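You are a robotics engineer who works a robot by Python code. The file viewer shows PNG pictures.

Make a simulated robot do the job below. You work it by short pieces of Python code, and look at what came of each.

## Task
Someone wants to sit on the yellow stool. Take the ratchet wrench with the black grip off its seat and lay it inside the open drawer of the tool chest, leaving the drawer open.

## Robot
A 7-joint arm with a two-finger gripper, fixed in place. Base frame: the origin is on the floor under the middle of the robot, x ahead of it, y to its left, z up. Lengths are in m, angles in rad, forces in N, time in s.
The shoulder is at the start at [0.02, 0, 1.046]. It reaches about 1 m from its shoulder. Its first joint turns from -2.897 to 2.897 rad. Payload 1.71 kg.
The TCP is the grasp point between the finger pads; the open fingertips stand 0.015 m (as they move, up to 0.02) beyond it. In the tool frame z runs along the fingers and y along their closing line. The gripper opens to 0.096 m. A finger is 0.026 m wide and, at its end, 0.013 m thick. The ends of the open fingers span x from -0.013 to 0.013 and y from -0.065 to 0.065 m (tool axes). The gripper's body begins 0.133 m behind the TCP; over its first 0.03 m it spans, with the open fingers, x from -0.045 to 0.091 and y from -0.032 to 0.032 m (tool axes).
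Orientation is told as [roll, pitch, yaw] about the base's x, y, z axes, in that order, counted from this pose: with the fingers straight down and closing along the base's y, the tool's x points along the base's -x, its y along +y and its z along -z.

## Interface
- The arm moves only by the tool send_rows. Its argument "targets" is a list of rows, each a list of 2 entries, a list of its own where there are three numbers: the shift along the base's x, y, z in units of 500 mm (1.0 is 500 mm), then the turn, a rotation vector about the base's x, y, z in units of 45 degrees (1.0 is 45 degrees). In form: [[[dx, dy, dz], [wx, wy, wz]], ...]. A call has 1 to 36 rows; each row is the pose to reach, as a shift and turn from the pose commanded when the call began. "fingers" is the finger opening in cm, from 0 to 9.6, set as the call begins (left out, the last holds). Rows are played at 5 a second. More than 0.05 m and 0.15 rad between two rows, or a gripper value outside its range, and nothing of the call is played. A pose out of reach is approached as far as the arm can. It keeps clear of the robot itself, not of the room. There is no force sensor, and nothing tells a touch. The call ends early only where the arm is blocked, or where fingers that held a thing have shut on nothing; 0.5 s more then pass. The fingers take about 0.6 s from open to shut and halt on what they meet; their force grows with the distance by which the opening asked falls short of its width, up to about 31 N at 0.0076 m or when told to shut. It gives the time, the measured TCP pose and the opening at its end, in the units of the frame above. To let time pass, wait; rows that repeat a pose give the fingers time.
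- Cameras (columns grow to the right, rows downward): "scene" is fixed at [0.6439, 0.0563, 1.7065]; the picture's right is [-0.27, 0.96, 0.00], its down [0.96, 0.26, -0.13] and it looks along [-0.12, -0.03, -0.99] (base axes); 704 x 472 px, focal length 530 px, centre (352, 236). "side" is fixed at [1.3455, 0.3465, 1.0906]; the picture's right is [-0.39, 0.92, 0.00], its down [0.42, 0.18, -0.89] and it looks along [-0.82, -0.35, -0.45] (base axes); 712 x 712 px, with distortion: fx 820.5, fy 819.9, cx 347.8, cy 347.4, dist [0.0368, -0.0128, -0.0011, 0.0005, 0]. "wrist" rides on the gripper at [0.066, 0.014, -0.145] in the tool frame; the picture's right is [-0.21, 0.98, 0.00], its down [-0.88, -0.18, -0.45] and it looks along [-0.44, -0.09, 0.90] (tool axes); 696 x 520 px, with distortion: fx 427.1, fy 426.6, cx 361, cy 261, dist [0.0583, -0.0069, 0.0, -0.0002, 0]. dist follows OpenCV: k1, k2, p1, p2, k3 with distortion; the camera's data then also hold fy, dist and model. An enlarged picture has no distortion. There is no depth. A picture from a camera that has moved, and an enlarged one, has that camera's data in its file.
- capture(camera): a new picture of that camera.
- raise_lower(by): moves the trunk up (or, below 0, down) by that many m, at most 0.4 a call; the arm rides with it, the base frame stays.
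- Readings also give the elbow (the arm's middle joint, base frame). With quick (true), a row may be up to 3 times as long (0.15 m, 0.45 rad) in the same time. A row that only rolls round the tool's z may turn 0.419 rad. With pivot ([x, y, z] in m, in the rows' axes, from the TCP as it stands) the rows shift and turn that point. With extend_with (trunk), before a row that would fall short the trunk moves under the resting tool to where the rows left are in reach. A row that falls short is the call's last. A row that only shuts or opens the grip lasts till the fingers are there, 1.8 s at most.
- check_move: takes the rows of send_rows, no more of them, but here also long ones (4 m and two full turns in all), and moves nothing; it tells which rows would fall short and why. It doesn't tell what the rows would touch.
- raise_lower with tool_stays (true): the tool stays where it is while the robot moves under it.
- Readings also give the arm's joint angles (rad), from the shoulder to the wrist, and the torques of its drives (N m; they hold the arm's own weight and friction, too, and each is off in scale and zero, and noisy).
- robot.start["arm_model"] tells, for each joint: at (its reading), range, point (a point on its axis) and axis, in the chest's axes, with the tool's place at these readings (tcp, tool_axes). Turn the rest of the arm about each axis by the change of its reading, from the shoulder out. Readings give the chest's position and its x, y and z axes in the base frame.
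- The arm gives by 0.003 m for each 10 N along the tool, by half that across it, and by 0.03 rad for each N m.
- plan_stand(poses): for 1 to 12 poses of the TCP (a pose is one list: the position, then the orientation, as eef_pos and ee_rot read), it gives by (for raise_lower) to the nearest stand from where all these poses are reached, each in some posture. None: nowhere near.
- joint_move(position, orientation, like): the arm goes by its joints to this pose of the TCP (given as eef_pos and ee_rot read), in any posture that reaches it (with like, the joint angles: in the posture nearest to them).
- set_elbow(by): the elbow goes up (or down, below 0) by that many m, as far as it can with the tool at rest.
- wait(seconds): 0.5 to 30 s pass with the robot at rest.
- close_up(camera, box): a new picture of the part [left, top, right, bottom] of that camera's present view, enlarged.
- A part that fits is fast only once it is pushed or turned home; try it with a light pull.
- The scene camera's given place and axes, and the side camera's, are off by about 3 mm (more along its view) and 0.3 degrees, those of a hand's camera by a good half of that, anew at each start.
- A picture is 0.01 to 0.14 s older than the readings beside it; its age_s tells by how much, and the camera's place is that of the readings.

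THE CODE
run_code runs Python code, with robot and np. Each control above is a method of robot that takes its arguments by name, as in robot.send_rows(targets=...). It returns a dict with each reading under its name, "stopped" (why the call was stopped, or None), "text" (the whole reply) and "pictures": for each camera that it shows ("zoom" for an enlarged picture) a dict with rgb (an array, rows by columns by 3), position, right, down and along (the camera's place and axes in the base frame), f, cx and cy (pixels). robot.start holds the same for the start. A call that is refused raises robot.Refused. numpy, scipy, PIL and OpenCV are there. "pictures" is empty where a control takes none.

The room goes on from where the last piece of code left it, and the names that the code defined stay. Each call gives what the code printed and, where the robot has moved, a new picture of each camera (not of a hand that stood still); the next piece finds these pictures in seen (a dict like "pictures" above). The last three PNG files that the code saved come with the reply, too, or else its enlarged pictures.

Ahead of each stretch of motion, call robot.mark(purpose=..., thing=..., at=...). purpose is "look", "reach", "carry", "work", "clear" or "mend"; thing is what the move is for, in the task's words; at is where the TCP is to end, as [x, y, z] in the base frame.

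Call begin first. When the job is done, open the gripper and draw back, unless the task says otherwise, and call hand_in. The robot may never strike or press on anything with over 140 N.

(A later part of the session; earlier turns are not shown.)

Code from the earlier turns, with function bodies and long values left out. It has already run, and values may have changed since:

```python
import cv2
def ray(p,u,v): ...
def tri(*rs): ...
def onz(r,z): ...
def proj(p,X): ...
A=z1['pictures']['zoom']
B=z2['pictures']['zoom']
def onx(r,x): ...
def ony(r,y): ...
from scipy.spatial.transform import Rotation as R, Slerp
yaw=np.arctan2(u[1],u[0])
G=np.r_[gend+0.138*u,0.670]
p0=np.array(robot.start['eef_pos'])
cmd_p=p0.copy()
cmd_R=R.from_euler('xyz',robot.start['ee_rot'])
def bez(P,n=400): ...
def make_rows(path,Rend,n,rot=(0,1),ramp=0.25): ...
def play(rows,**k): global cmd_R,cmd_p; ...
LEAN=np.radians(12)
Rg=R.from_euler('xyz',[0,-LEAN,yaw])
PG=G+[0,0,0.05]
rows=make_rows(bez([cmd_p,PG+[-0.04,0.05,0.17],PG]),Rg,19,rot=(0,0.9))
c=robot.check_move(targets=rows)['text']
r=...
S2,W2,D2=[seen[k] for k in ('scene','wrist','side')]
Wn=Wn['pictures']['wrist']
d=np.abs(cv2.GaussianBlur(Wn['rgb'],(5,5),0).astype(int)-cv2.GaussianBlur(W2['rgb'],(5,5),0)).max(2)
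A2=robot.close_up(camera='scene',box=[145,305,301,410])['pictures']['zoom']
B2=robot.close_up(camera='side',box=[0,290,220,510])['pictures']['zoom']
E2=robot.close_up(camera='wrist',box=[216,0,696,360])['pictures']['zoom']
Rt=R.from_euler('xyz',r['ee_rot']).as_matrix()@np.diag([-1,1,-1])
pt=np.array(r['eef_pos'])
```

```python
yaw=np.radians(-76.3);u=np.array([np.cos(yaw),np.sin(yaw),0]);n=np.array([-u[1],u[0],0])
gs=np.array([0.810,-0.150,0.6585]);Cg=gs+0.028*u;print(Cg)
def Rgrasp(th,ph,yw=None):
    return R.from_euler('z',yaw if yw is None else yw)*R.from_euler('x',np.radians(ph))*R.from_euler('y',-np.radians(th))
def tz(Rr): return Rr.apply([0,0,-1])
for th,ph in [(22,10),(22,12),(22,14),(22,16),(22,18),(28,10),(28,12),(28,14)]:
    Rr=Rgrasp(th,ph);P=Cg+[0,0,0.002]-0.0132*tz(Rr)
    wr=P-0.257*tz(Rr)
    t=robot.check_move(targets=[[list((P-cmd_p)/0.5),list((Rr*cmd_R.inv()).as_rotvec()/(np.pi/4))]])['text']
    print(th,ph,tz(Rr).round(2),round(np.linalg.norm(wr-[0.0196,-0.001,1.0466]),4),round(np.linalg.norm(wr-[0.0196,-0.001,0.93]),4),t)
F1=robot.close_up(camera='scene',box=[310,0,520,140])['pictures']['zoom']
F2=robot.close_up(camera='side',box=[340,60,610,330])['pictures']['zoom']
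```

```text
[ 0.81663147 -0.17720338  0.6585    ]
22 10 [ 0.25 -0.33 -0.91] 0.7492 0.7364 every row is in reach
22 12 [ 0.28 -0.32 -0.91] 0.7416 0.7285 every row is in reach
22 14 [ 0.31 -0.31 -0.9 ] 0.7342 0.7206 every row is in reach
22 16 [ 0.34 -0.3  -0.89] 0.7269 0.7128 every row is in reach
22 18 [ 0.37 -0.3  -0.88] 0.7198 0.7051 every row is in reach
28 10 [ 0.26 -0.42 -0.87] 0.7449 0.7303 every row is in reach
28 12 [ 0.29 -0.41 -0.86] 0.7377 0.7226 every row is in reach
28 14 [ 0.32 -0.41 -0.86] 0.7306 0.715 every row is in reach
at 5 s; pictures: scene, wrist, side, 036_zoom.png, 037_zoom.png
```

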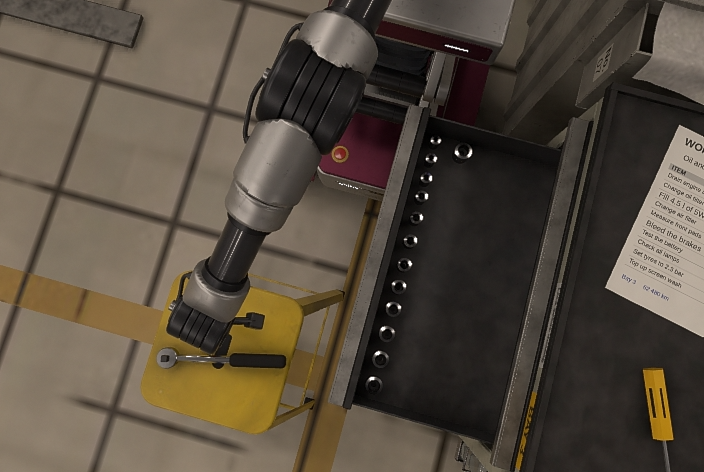

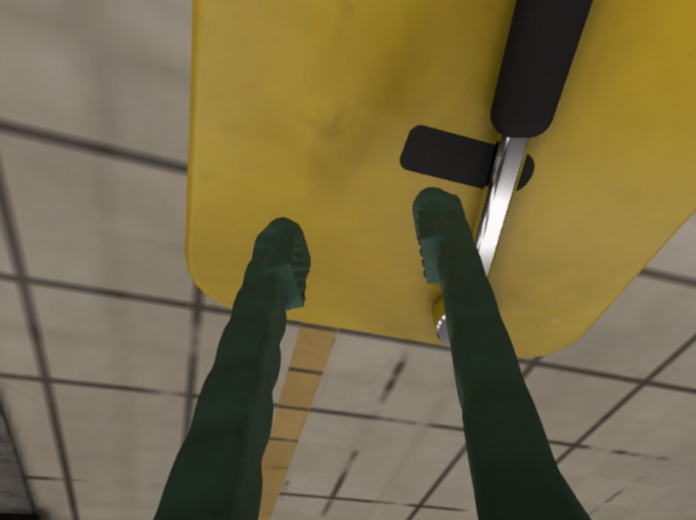

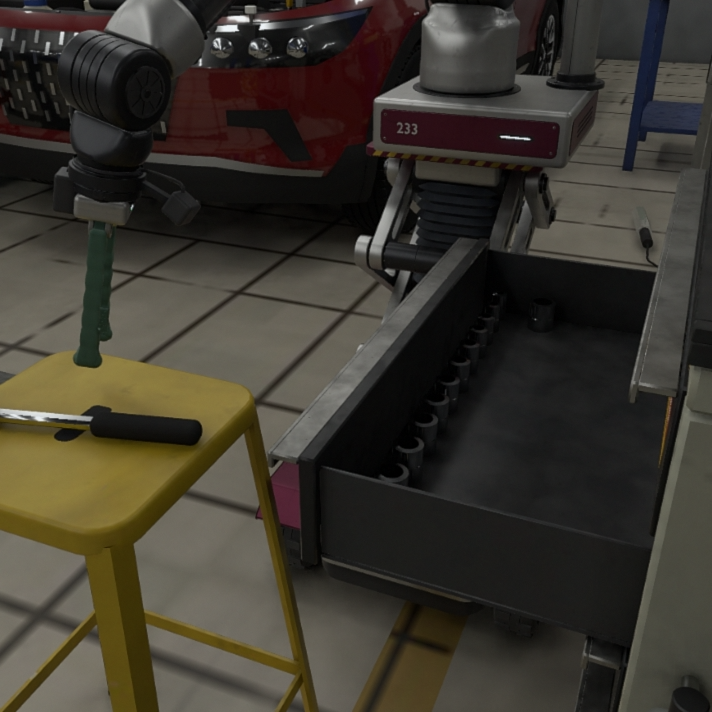

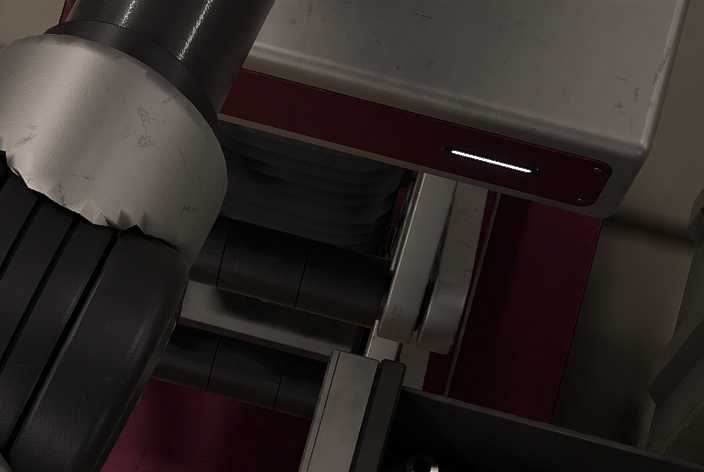

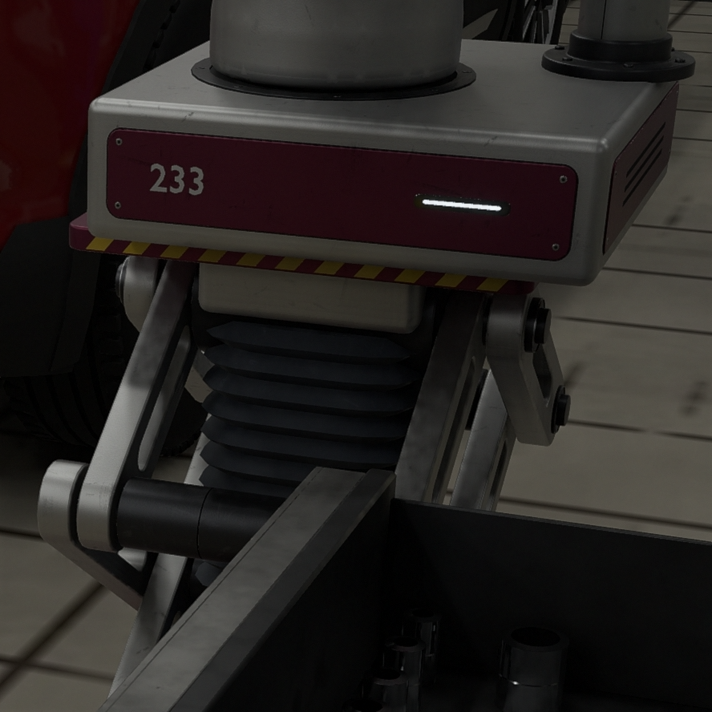

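```python
print('roller seam',tri(ray(F1,224,252),ray(F2,200,522)))
am=robot.start['arm_model'];Pm=np.array(am['point'])
print(np.linalg.norm(Pm[3]-Pm[1]),np.linalg.norm(Pm[5]-Pm[3]),np.linalg.norm(np.array(am['tcp'])-Pm[5]))
for th,ph in [(15,8),(15,10),(15,12),(22,4),(22,6),(22,8),(22,9),(28,4),(28,6),(28,8)]:
    Rr=Rgrasp(th,ph);P=Cg+[0,0,0.002]-0.0132*tz(Rr)
    wr=P-0.257*tz(Rr)
    t=robot.check_move(targets=[[list((P-cmd_p)/0.5),list((Rr*cmd_R.inv()).as_rotvec()/(np.pi/4))]])['text']
    print(th,ph,round(np.linalg.norm(wr-[0.0196,-0.001,1.0466]),4),t)
```

```text
roller seam (array([ 0.1618, -0.0274,  0.6232]), [0.0052, 0.0052])
0.4043954623879947 0.33966554137857435 0.25703091253777244
15 8 0.765 would fall short: row 1 (row 1: the arm is stretched; short by 0.03 m and 0.105 rad; no clear posture reaches the last pose from here; it does with the tool turned by [0.105, -0.489, 0.14] rad about the base axes; with extend_with the robot looks for a place from which the rows are in reach)
15 10 0.7571 would fall short: row 1 (row 1: the arm is stretched; short by 0.02 m and 0.07 rad; the last pose is in reach with the trunk moved by -0.1 m; with extend_with the robot looks for a place from which the rows are in reach)
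15 12 0.7493 would fall short: row 1 (row 1: the arm is stretched; short by 0.005 m and 0.017 rad; another posture of the arm reaches the last pose; with extend_with the robot looks for a place from which the rows are in reach)
22 4 0.7726 would fall short: row 1 (row 1: the arm is stretched; short by 0.035 m and 0.122 rad; no clear posture reaches the last pose from here; it does with the tool turned by [0.105, -0.471, 0.192] rad about the base axes; with extend_with the robot looks for a place from which the rows are in reach)
22 6 0.7647 would fall short: row 1 (row 1: the arm is stretched; short by 0.028 m and 0.105 rad; no clear posture reaches the last pose from here; it does with the tool turned by [0.087, -0.471, 0.192] rad about the base axes; with extend_with the robot looks for a place from which the rows are in reach)
22 8 0.7569 would fall short: row 1 (row 1: the arm is stretched; short by 0.017 m and 0.07 rad; the last pose is in reach with the trunk moved by -0.05 m; with extend_with the robot looks for a place from which the rows are in reach)
22 9 0.753 would fall short: row 1 (row 1: the arm is stretched; short by 0.011 m and 0.035 rad; the last pose is in reach with the trunk moved by -0.05 m; with extend_with the robot looks for a place from which the rows are in reach)
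28 4 0.7674 would fall short: row 1 (row 1: the arm is stretched; short by 0.028 m and 0.122 rad; no clear posture reaches the last pose from here; it does with the tool turned by [0.087, -0.454, 0.244] rad about the base axes; with extend_with the robot looks for a place from which the rows are in reach)
28 6 0.7598 would fall short: row 1 (row 1: the arm is stretched; short by 0.019 m and 0.087 rad; the last pose is in reach with the trunk moved by -0.1 m; with extend_with the robot looks for a place from which the rows are in reach)
28 8 0.7523 would fall short: row 1 (row 1: the arm is stretched; short by 0.009 m and 0.035 rad; the last pose is in reach with the trunk moved by -0.05 m; with extend_with the robot looks for a place from which the rows are in reach)
at 5 s; pictures: scene, wrist, side
```

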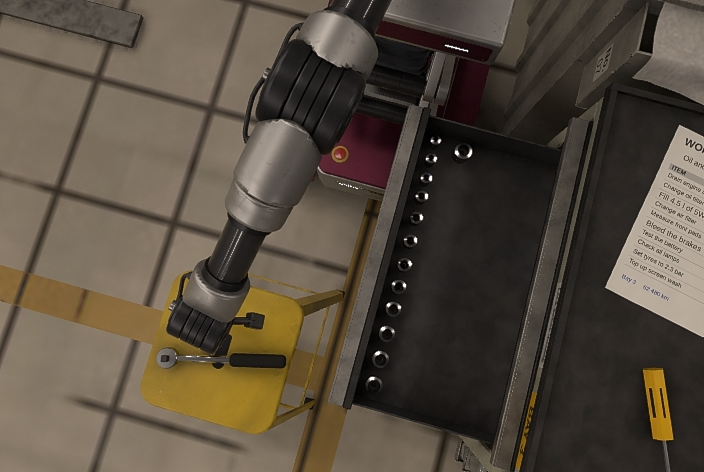

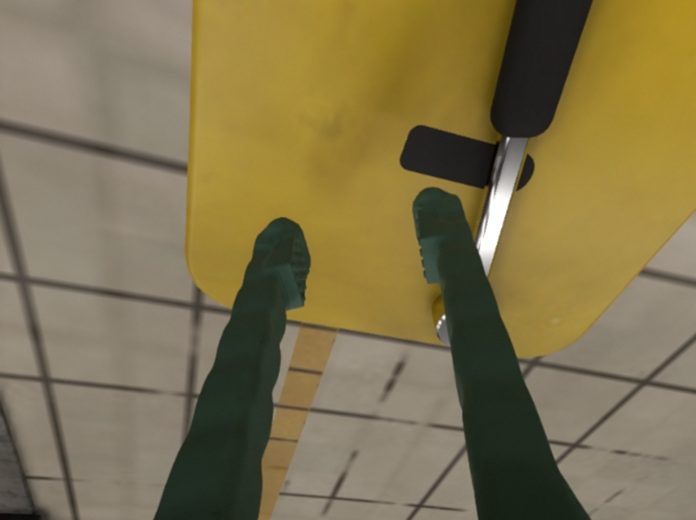

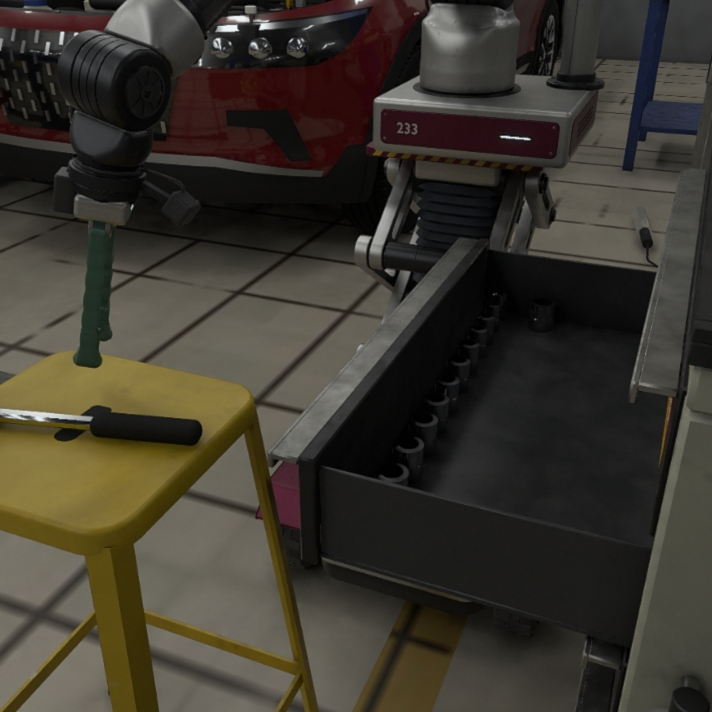

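```python
Rg=Rgrasp(24,12)
P=np.r_[Cg[:2],0.665]-0.0132*tz(Rg)
rows=make_rows(bez([cmd_p,P+[-0.012,0,0.047],P+[-0.003,0,0.03],P]),Rg,10,rot=(0,0.75),ramp=0.35)
c=robot.check_move(targets=rows)['text'];print(c,P)
if 'every row is in reach' in c:
    robot.mark(purpose='reach',thing='ratchet wrench with the black grip',at=P.tolist())
    r=play(rows,fingers=2.7)
    B3=robot.close_up(camera='side',box=[0,350,120,470])['pictures']['zoom']
    E3=robot.close_up(camera='wrist',box=[260,140,460,290])['pictures']['zoom']
```

```text
max step 0.01448864456218732 0.09891788254551581
every row is in reach [ 0.81292407 -0.17258099  0.67679529]
time: 7.2
eef_pos: [0.8107, -0.173, 0.6769]
ee_rot: [0.224, -0.407, -1.429]
grip_width: 0.0267
joint angles: [-0.009, 1.449, -0.398, 0.709, 0.051, 0.686, 1.37]
joint torques: [-0.37, -23.41, -2.11, -7.04, -0.27, -0.45, -0.32]
elbow: [0.4244, -0.0125, 1.0581]
joints allow a turn about the tool's z of: [1.745, -4.538]
trunk travel left (down, up): [-0.125, 0.261]
chest position: [0.0169, -0.001, 1.0461]
chest axes: [[0.9999, 0.0001, -0.0168], [-0.0001, 1.0, 0.0], [0.0168, 0.0, 0.9999]]
cmd [ 0.8129 -0.1726  0.6768] [ 0.229 -0.409 -1.424]
at 7 s; pictures: scene, wrist, side, 052_zoom.png, 053_zoom.png
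```

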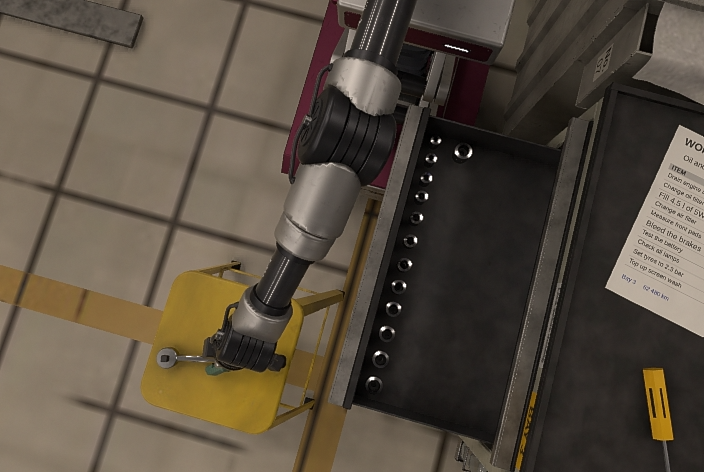

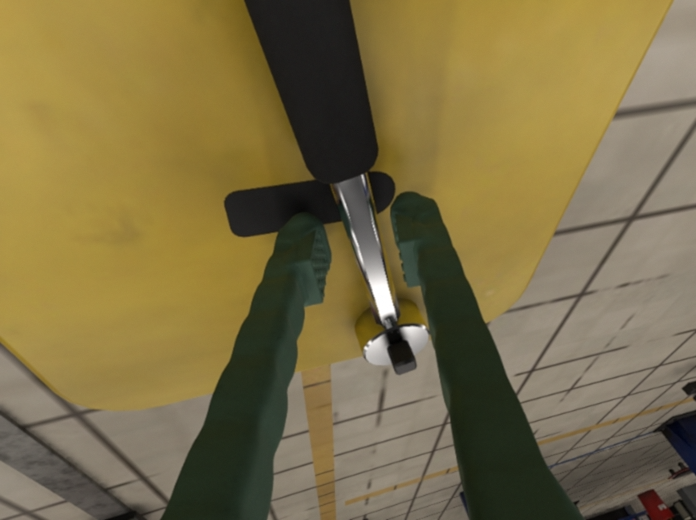

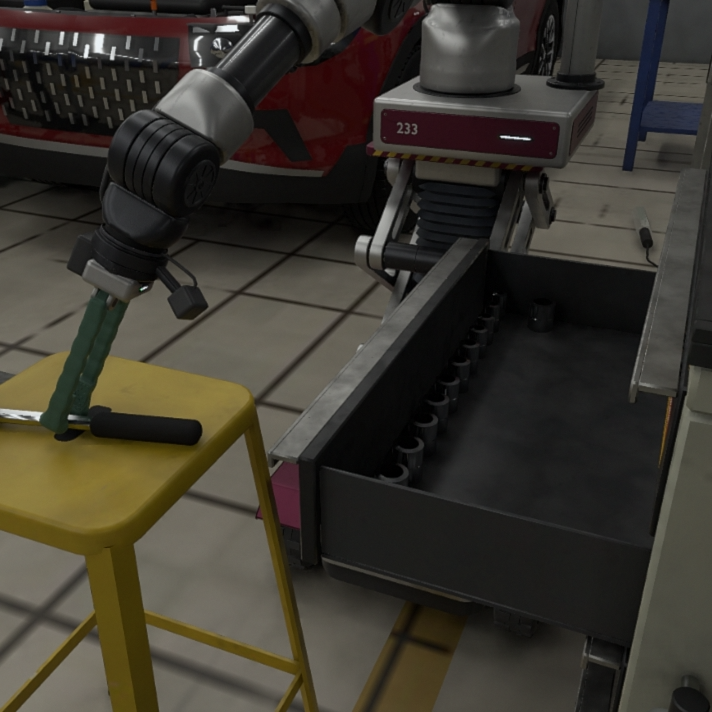

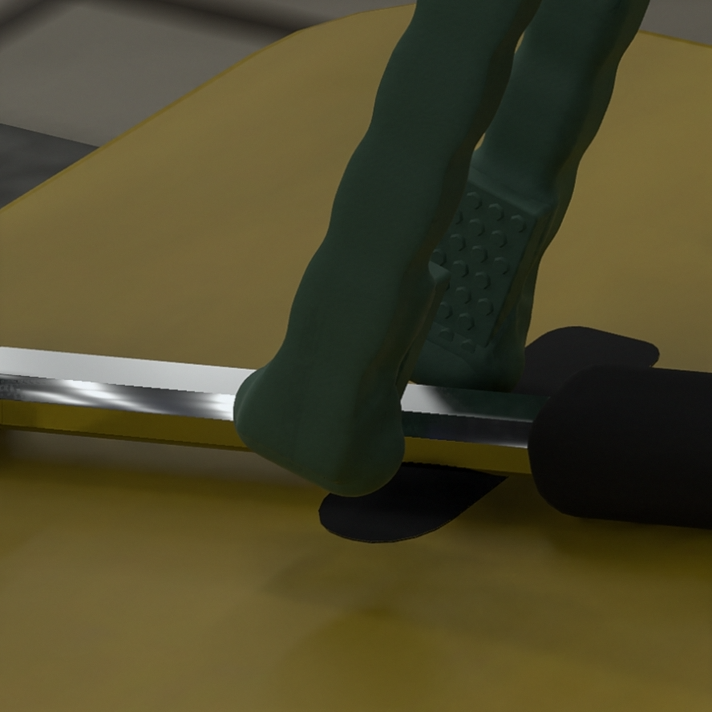

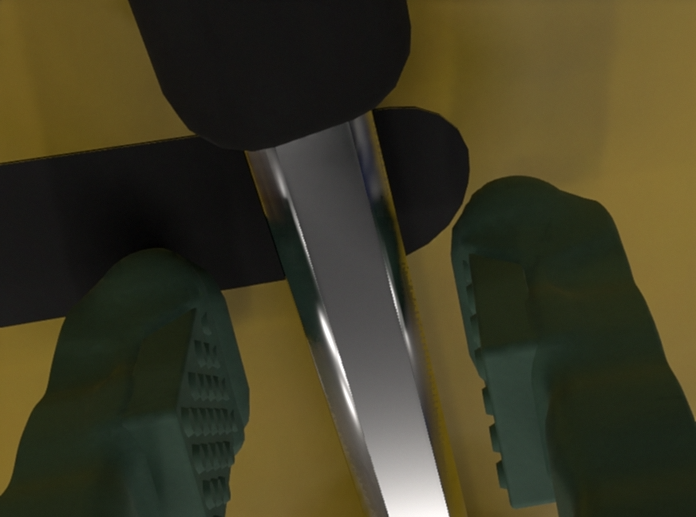

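```python
W3=seen['wrist']
print('slot end ww',tri(ray(E2,466,241),ray(E3,469,170)))
print('slot other end ww',tri(ray(E2,279,206),ray(W3,227,215)))
print('slot end w-side',tri(ray(B3,342,537),ray(E3,469,170)))
print('far bulb centre',tri(ray(B3,357,449),ray(E3,512,236)))
print('near bulb centre',tri(ray(B3,481,358),ray(E3,160,312)))
Rt=R.from_euler('xyz',r['ee_rot']).as_matrix()@np.diag([-1,1,-1]);pt=np.array(r['eef_pos'])
for X in (tri(ray(B3,357,449),ray(E3,512,236))[0],tri(ray(B3,481,358),ray(E3,160,312))[0]): print(Rt.T@(X-pt))
a,b=onz(ray(E3,300,320),0.6585),onz(ray(E3,418,290),0.6585);m=(a+b)/2
print(a,b,'lateral offset',(m-(pt+Rt@[0,0,0.0132]))@n)
print('px/mm',B3['f']/((pt-B3['position'])@B3['along'])/1000,E3['f']/((pt+Rt@[0,0,0.013]-E3['position'])@E3['along'])/1000)
```

```text
slot end ww (array([ 0.831 , -0.1658,  0.6535]), [0.0006, 0.0006])
slot other end ww (array([ 0.765 , -0.1732,  0.6452]), [0.0005, 0.0005])
slot end w-side (array([ 0.8348, -0.1727,  0.6472]), [0.0009, 0.0009])
far bulb centre (array([ 0.8331, -0.1681,  0.6648]), [0.0004, 0.0004])
near bulb centre (array([ 0.7933, -0.1768,  0.6577]), [0.0003, 0.0003])
[0.00633742 0.01997631 0.01526317]
[ 0.006404   -0.02134973  0.01374838]
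[ 0.8098 -0.1809  0.6585] [ 0.8246 -0.1793  0.6585] lateral offset 0.0022102637377986564
px/mm 6.053439327326731 8.641525249227405
at 7 s; pictures: none, as the robot has not moved
```

```python
dP=np.array([0,0,-0.004])+0.0015*n
robot.mark(purpose='reach',thing='ratchet wrench with the black grip',at=(cmd_p+dP).tolist())
r=play([[(dP/0.5).tolist(),[0,0,0]]])
r=play([[[0,0,0],[0,0,0]]],fingers=0)
rgrasp=r
B4=robot.close_up(camera='side',box=[0,350,120,470])['pictures']['zoom']
E4=robot.close_up(camera='wrist',box=[260,140,460,290])['pictures']['zoom']
```

```text
time: 7.7
eef_pos: [0.8137, -0.1714, 0.674]
ee_rot: [0.224, -0.407, -1.429]
grip_width: 0.0267
joint angles: [-0.007, 1.463, -0.4, 0.686, 0.051, 0.696, 1.374]
joint torques: [-1.11, -20.79, -1.46, -6.26, 0.01, -0.26, -0.12]
elbow: [0.4253, -0.0119, 1.0526]
joints allow a turn about the tool's z of: [1.745, -4.538]
trunk travel left (down, up): [-0.125, 0.261]
chest position: [0.0166, -0.0009, 1.0461]
chest axes: [[0.9999, 0.0001, -0.0164], [-0.0001, 1.0, -0.0001], [0.0164, 0.0001, 0.9999]]
cmd [ 0.8144 -0.1722  0.6728] [ 0.229 -0.409 -1.424]
time: 8.5
eef_pos: [0.8134, -0.1713, 0.674]
ee_rot: [0.217, -0.408, -1.42]
grip_width: 0.0146
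joint angles: [-0.005, 1.464, -0.4, 0.681, 0.049, 0.702, 1.368]
joint torques: [-0.62, -20.7, -1.13, -6.03, 0.22, -0.09, -0.01]
elbow: [0.4239, -0.0141, 1.053]
joints allow a turn about the tool's z of: [1.745, -4.538]
trunk travel left (down, up): [-0.125, 0.261]
chest position: [0.0166, -0.0009, 1.0461]
chest axes: [[0.9999, 0.0001, -0.0164], [-0.0001, 1.0, -0.0001], [0.0164, 0.0001, 0.9999]]
cmd [ 0.8144 -0.1722  0.6728] [ 0.229 -0.409 -1.424]
at 9 s; pictures: scene, wrist, side, 057_zoom.png, 058_zoom.png
```

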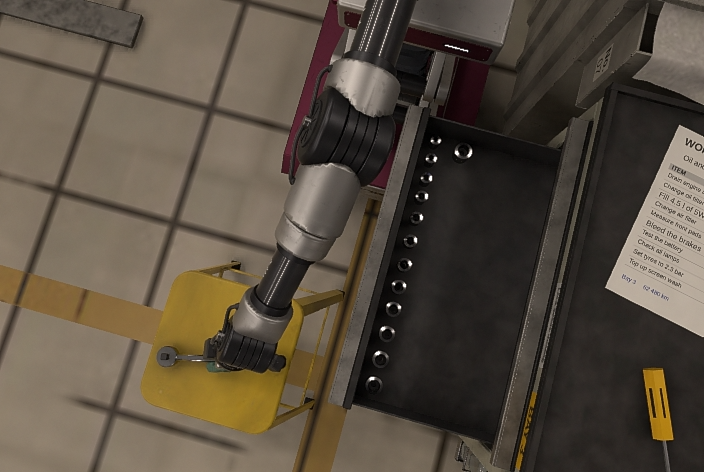

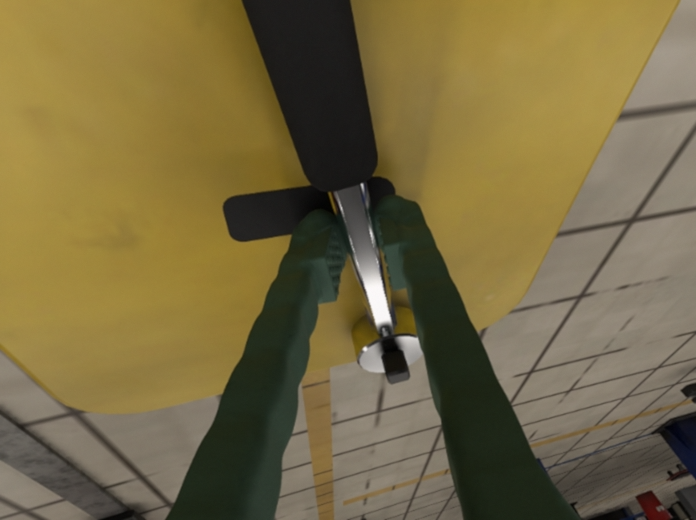

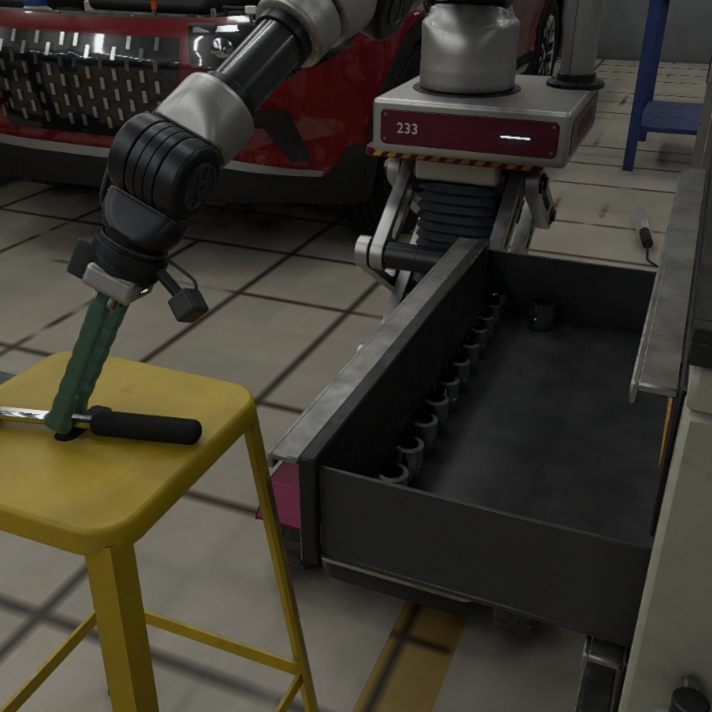

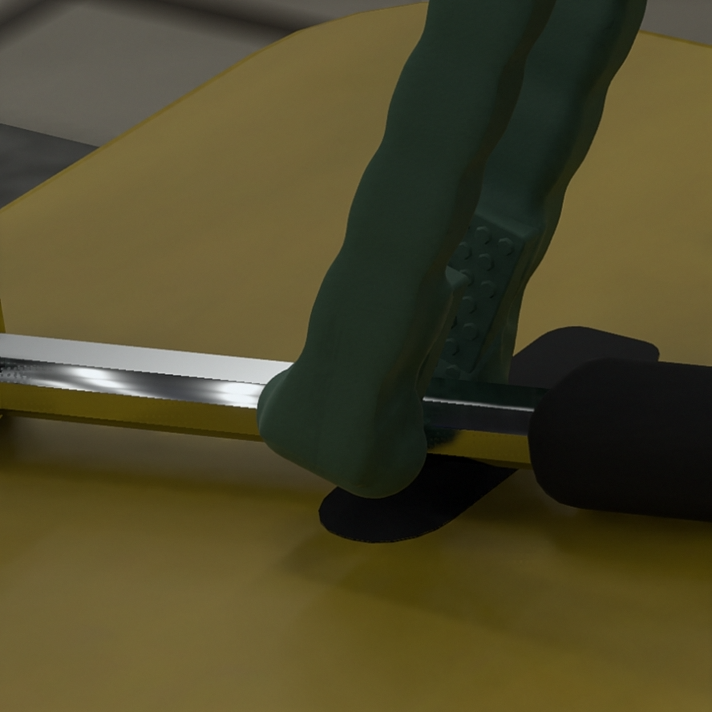

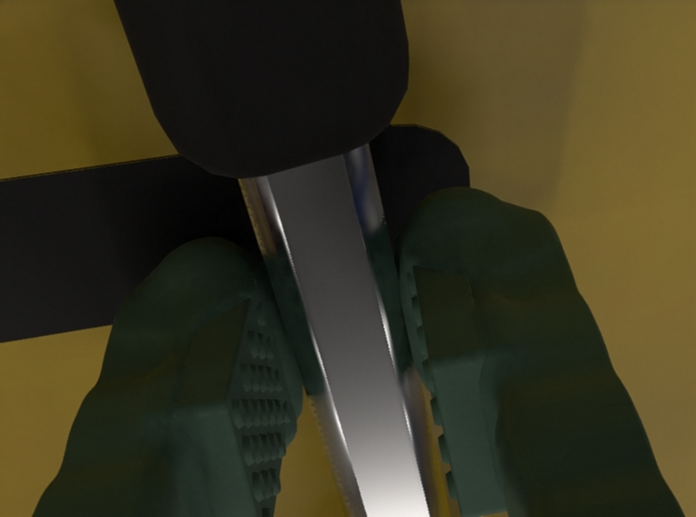

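```python
W4=seen['wrist']
robot.mark(purpose='carry',thing='ratchet wrench with the black grip',at=[0.58,0.24,0.617])
L=cmd_p+[-0.015,0.005,0.055]
rows=make_rows(bez([cmd_p,cmd_p+[0,0,0.03],L]),cmd_R,6,ramp=0.45)
r=play(rows)
B5=robot.close_up(camera='side',box=[0,270,230,500])['pictures']['zoom']
E5=robot.close_up(camera='wrist',box=[260,140,460,290])['pictures']['zoom']
```

```text
max step 0.016098940998673015 0.0
time: 10.1
eef_pos: [0.7976, -0.1677, 0.7266]
ee_rot: [0.225, -0.408, -1.422]
grip_width: 0.0141
joint angles: [-0.047, 1.295, -0.4, 0.916, 0.047, 0.632, 1.34]
joint torques: [-0.49, -25.26, -3.49, -8.61, -0.53, -0.75, -0.17]
elbow: [0.4167, 0.0045, 1.1256]
joints allow a turn about the tool's z of: [1.92, -4.712]
trunk travel left (down, up): [-0.125, 0.261]
chest position: [0.0173, -0.001, 1.0461]
chest axes: [[0.9999, 0.0001, -0.0171], [-0.0001, 1.0, 0.0], [0.0171, 0.0, 0.9999]]
cmd [ 0.7994 -0.1672  0.7278] [ 0.229 -0.409 -1.424]
at 10 s; pictures: scene, wrist, side, 061_zoom.png, 062_zoom.png
```

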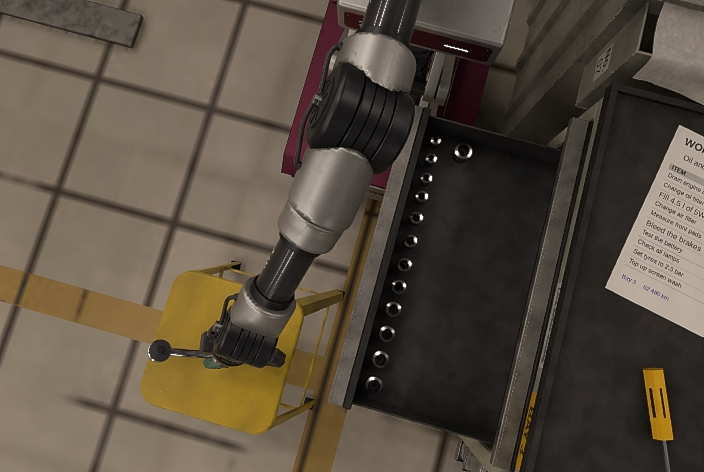

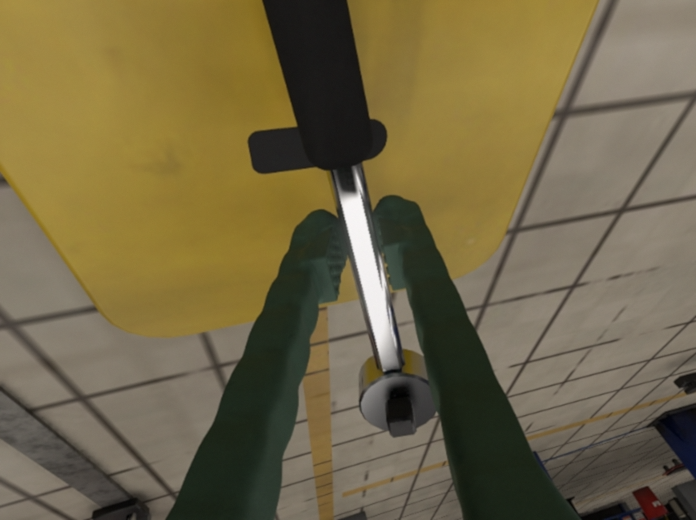

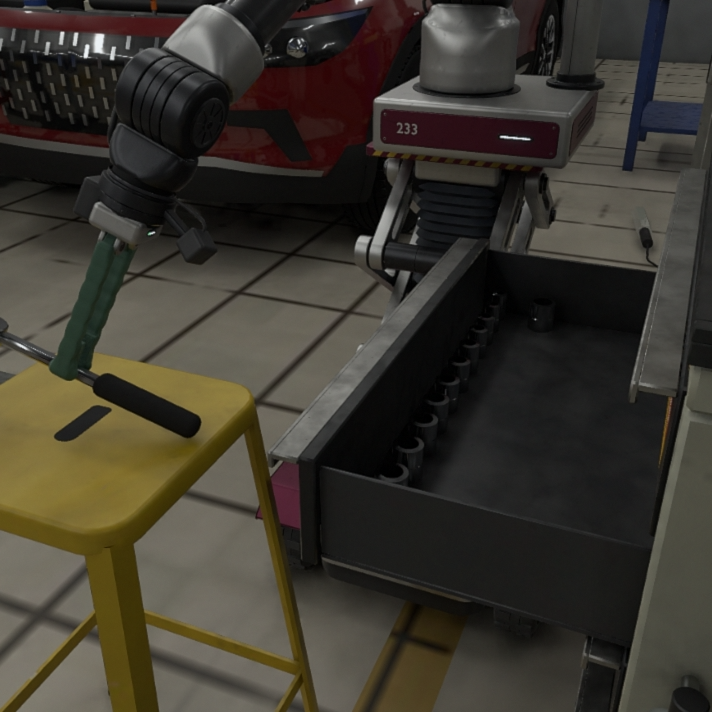

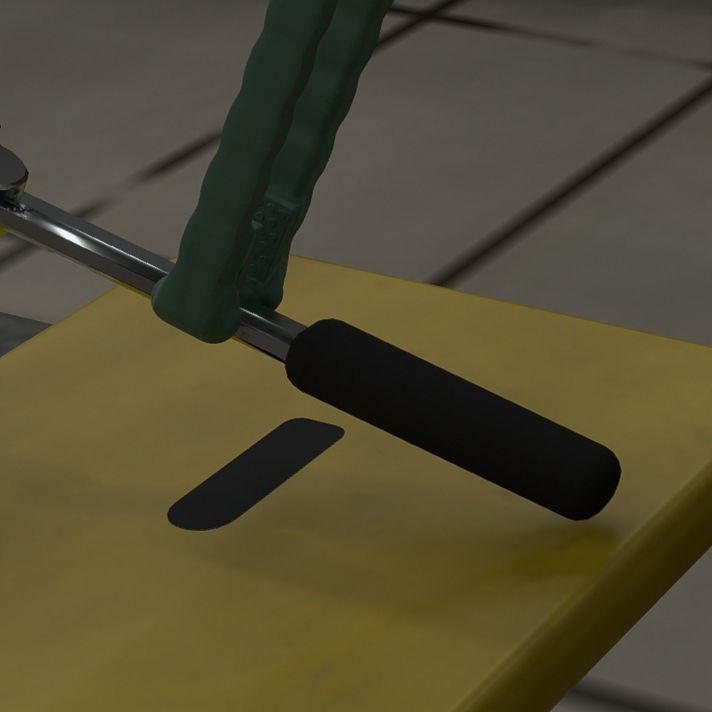

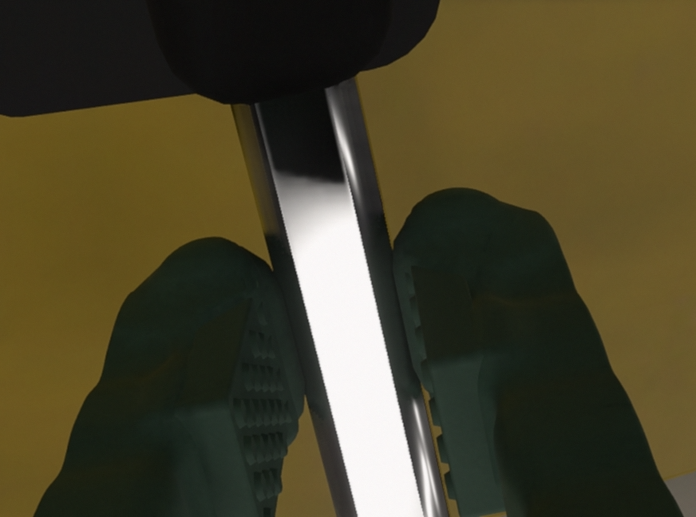

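```python
W5=seen['wrist'];r5=r
A5=robot.close_up(camera='scene',box=[140,300,296,405])['pictures']['zoom']
B6=robot.close_up(camera='side',box=[120,360,240,480])['pictures']['zoom']
E6=robot.close_up(camera='wrist',box=[300,320,500,470])['pictures']['zoom']
Wn=robot.capture(camera='wrist')['pictures']['wrist']
d=np.abs(cv2.GaussianBlur(Wn['rgb'],(5,5),0).astype(int)-cv2.GaussianBlur(W5['rgb'],(5,5),0)).max(2);print('diff',d.max(),(d>25).sum())
```

```text
diff 12 0
at 10 s; pictures: 064_zoom.png, 065_zoom.png, 066_zoom.png
```

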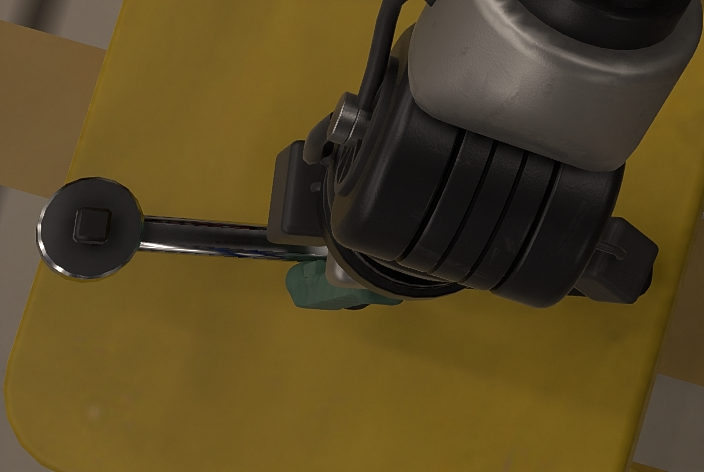

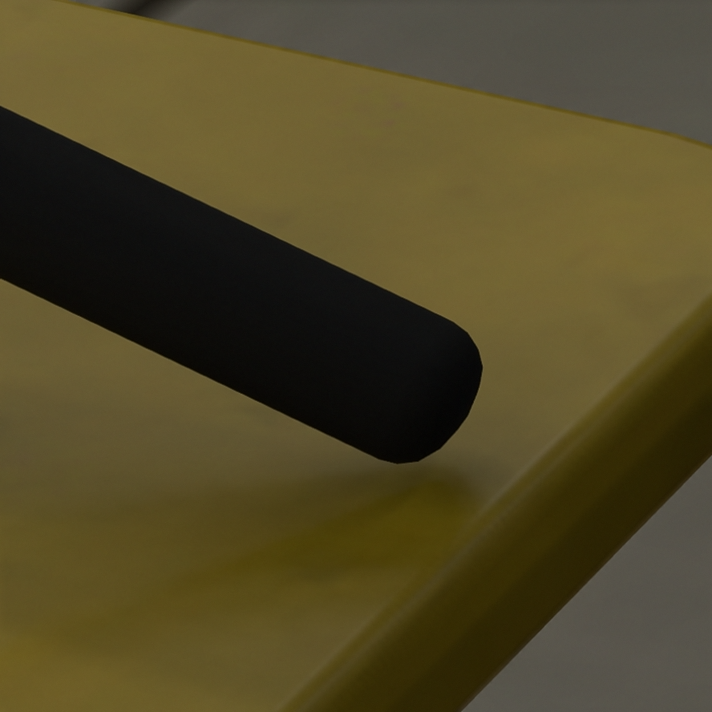

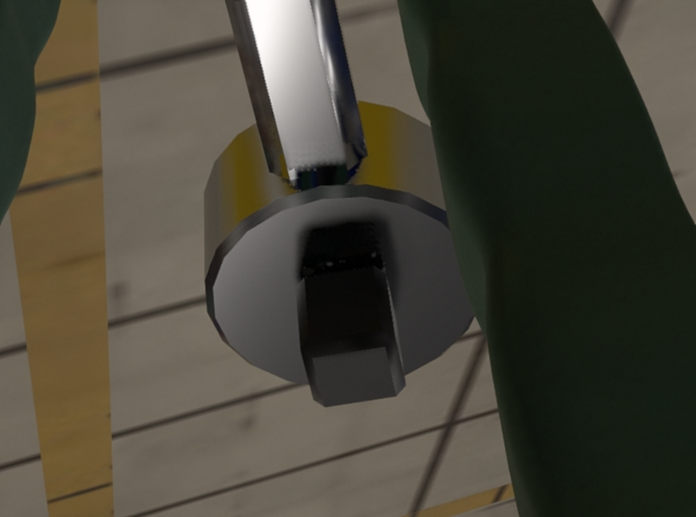

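```python
Rt=R.from_euler('xyz',r['ee_rot']).as_matrix()@np.diag([-1,1,-1]);pt=np.array(r['eef_pos'])
hs=tri(ray(B5,14,216),ray(E6,320,160),ray(A5,143,232));print('head/shank',hs)
hs2=tri(ray(B5,14,216),ray(E6,320,160));print(hs2)
g0=tri(ray(B5,293,344),ray(E5,297,90));print('grip start',g0)
sq=tri(ray(A5,93,224),ray(E6,354,376));print('square top',sq)
hc=tri(ray(A5,90,228),ray(E6,345,288));print('head top centre',hc)
# axis from two planes
def plane(p,a,b):
    o,d1=ray(p,*a);_,d2=ray(p,*b);nn=np.cross(d1,d2);return o,nn/np.linalg.norm(nn)
o1,n1=plane(B5,(60,237),(600,483));o2,n2=plane(W5,(305,0),(386,355))
ax=np.cross(n1,n2);ax/=np.linalg.norm(ax);ax*=np.sign(ax@u);print('axis',ax,np.degrees(np.arcsin(ax[2])),np.degrees(np.arctan2(ax[1],ax[0])),'in tool',Rt.T@ax)
o,d=ray(B5,612,489);ge=o+d*((o2-o)@n2)/(d@n2);print('grip end',ge)
print('tool coords',[(Rt.T@(np.array(X)-pt)).round(4) for X in (ge,g0[0],hs2[0],hc[0],sq[0])])
print(np.array(r5['joint torques']))
```

```text
head/shank (array([ 0.8127, -0.2365,  0.7371]), [0.0028, 0.0032, 0.003])
(array([ 0.8123, -0.2411,  0.7357]), [0.0018, 0.0018])
grip start (array([ 0.7977, -0.1494,  0.6996]), [0.0005, 0.0005])
square top (array([ 0.808 , -0.2444,  0.7666]), [0.0011, 0.0011])
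head top centre (array([ 0.8122, -0.2494,  0.7531]), [0.001, 0.001])
axis [ 0.14408794 -0.9289034   0.34114095] 19.94640188344971 -81.18276692399608 in tool [-0.99819716 -0.00868106  0.05938917]
grip end [ 0.78091995 -0.04725732  0.66151221]
tool coords [array([ 0.1374, -0.0012,  0.0115]), array([ 0.0273, -0.0012,  0.0178]), array([-0.0722, -0.0012,  0.0216]), array([-0.0867,  0.0004,  0.0089]), array([-0.0869,  0.0003, -0.0061])]
[ -0.49 -25.26  -3.49  -8.61  -0.53  -0.75  -0.17]
at 10 s; pictures: none, as the robot has not moved
```

```python
Rp=Rgrasp(3,0,0.0)
PA=np.array([0.59,0.238,0.675])
path=bez([cmd_p,cmd_p+[-0.05,0.01,0.12],[0.62,0.10,0.84],PA+[0,0.005,0.19],PA])
rows=make_rows(path,Rp,24,rot=(0,0.78),ramp=0.25)
wp=np.array([[0.14,0,0.022],[0.0,0,0.029],[-0.11,0,0.033]])
for row in rows:
    p=cmd_p+0.5*np.array(row[0]);Rr=(R.from_rotvec(np.array(row[1])*np.pi/4)*cmd_R).as_matrix()@np.diag([-1,1,-1])
    wr=p+Rr@[0,0,-0.257]
    print(p.round(3),[(p+Rr@w).round(3) for w in wp[[0,2]]],wr.round(3),round(np.linalg.norm(wr-[0.0196,0,1.0466]),3))
print(robot.check_move(targets=rows)['text'])
```

```text
max step 0.032831269738838854 0.12625057400771203
[ 0.798 -0.167  0.73 ] [array([ 0.785, -0.048,  0.655]), array([ 0.823, -0.278,  0.745])] [ 0.726 -0.077  0.96 ] 0.716
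[ 0.795 -0.166  0.738] [array([ 0.78 , -0.047,  0.662]), array([ 0.821, -0.277,  0.752])] [ 0.723 -0.077  0.968] 0.712
[ 0.789 -0.162  0.749] [array([ 0.77 , -0.043,  0.674]), array([ 0.818, -0.272,  0.763])] [ 0.716 -0.075  0.98 ] 0.704
[ 0.779 -0.154  0.764] [array([ 0.755, -0.036,  0.689]), array([ 0.813, -0.263,  0.777])] [ 0.706 -0.071  0.996] 0.692
[ 0.766 -0.139  0.779] [array([ 0.734, -0.023,  0.706]), array([ 0.806, -0.246,  0.791])] [ 0.693 -0.061  1.013] 0.677
[ 0.751 -0.118  0.794] [array([ 0.706, -0.005,  0.722]), array([ 0.8  , -0.222,  0.804])] [ 0.678 -0.047  1.03 ] 0.66
[ 0.734 -0.093  0.806] [array([0.676, 0.016, 0.736]), array([ 0.794, -0.191,  0.814])] [ 0.662 -0.03   1.044] 0.644
[ 0.718 -0.066  0.815] [array([0.646, 0.036, 0.748]), array([ 0.788, -0.156,  0.82 ])] [ 0.649 -0.012  1.056] 0.629
[ 0.703 -0.037  0.822] [array([0.616, 0.056, 0.759]), array([ 0.783, -0.119,  0.823])] [0.637 0.007 1.066] 0.618
[ 0.688 -0.009  0.826] [array([0.589, 0.074, 0.768]), array([ 0.777, -0.08 ,  0.824])] [0.627 0.026 1.074] 0.609
[0.674 0.021 0.83 ] [array([0.563, 0.091, 0.775]), array([ 0.771, -0.04 ,  0.823])] [0.619 0.048 1.079] 0.603
[0.66  0.051 0.831] [array([0.54 , 0.108, 0.782]), array([0.763, 0.002, 0.82 ])] [0.613 0.07  1.083] 0.598
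[0.647 0.081 0.83 ] [array([0.519, 0.124, 0.786]), array([0.754, 0.044, 0.816])] [0.607 0.094 1.084] 0.596
[0.634 0.111 0.827] [array([0.502, 0.141, 0.787]), array([0.745, 0.085, 0.809])] [0.602 0.119 1.082] 0.596
[0.622 0.141 0.821] [array([0.487, 0.16 , 0.785]), array([0.734, 0.126, 0.799])] [0.598 0.145 1.077] 0.597
[0.612 0.17  0.81 ] [array([0.474, 0.178, 0.778]), array([0.724, 0.163, 0.786])] [0.593 0.172 1.067] 0.599
[0.603 0.197 0.794] [array([0.464, 0.197, 0.764]), array([0.714, 0.196, 0.767])] [0.589 0.197 1.05 ] 0.603
[0.596 0.218 0.77 ] [array([0.457, 0.218, 0.74 ]), array([0.708, 0.218, 0.742])] [0.583 0.218 1.026] 0.604
[0.592 0.23  0.743] [array([0.454, 0.23 , 0.713]), array([0.704, 0.23 , 0.715])] [0.579 0.23  0.999] 0.607
[0.591 0.236 0.719] [array([0.452, 0.236, 0.689]), array([0.702, 0.236, 0.691])] [0.577 0.236 0.975] 0.61
[0.59  0.238 0.7  ] [array([0.452, 0.238, 0.67 ]), array([0.702, 0.238, 0.672])] [0.577 0.238 0.956] 0.612
[0.59  0.238 0.686] [array([0.451, 0.238, 0.657]), array([0.702, 0.238, 0.659])] [0.577 0.238 0.943] 0.615
[0.59  0.238 0.678] [array([0.451, 0.238, 0.648]), array([0.702, 0.238, 0.651])] [0.577 0.238 0.934] 0.616
[0.59  0.238 0.675] [array([0.451, 0.238, 0.646]), array([0.702, 0.238, 0.648])] [0.577 0.238 0.932] 0.616
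every row is in reach
at 10 s; pictures: scene, wrist, side
```

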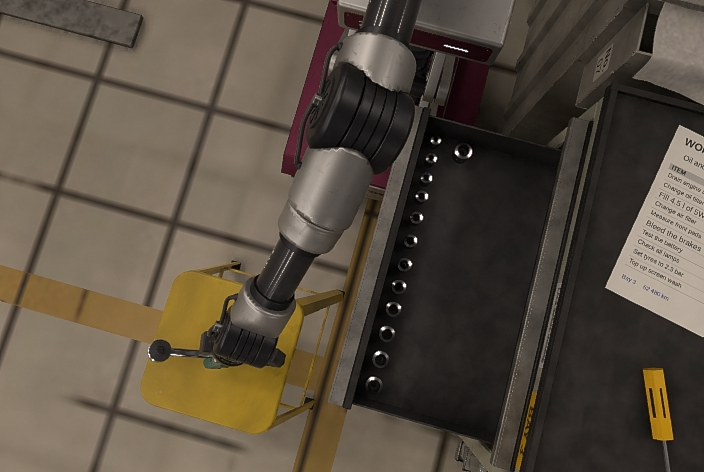

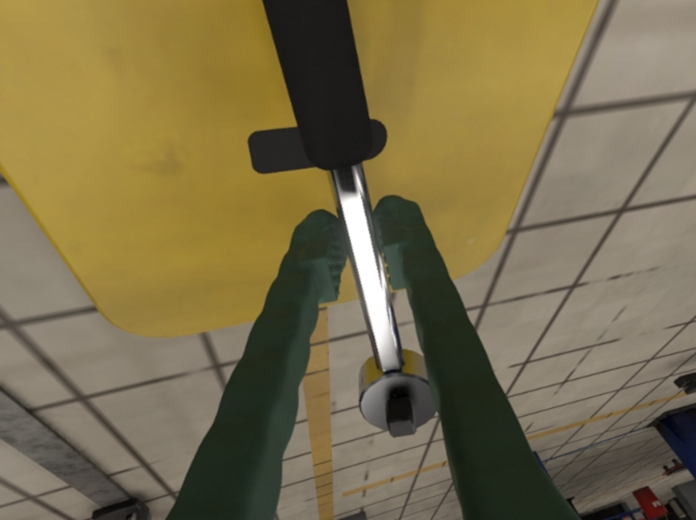

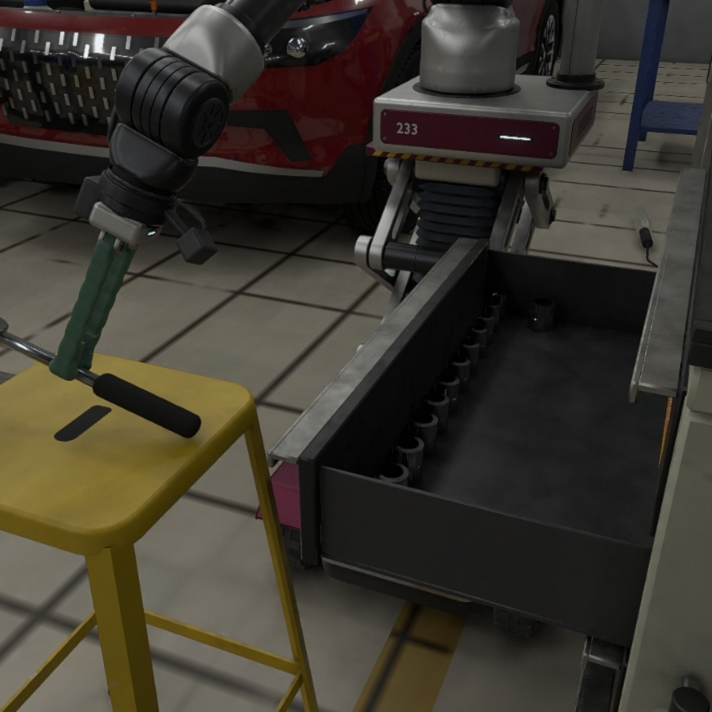

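```python
robot.mark(purpose='carry',thing='ratchet wrench with the black grip',at=[0.59,0.238,0.618])
r=play(rows)
W7=r['pictures'].get('wrist') or robot.capture(camera='wrist')['pictures']['wrist']
B7=robot.close_up(camera='side',box=[420,270,640,490])['pictures']['zoom']
A7=robot.close_up(camera='scene',box=[340,190,600,380])['pictures']['zoom']
```

```text
time: 15.0
eef_pos: [0.594, 0.2375, 0.7181]
ee_rot: [0.006, -0.063, 0.0]
grip_width: 0.0259
joint angles: [-0.349, 1.0, 0.099, 1.504, -0.202, 0.574, 0.565]
joint torques: [-0.84, -20.96, 1.15, -6.01, -0.04, -0.08, -0.13]
elbow: [0.3575, 0.1263, 1.2295]
joints allow a turn about the tool's z of: [3.316, -4.189]
trunk travel left (down, up): [-0.125, 0.261]
chest position: [0.0184, -0.0, 1.0443]
chest axes: [[0.9999, -0.0001, -0.0165], [0.0001, 1.0, 0.0002], [0.0165, -0.0002, 0.9999]]
stopped in row 23: the arm was blocked; the commanded pose is now the measured one
cmd [0.59  0.238 0.675] [ 0.    -0.052  0.   ]
at 15 s; pictures: scene, wrist, side, 072_zoom.png, 073_zoom.png
```

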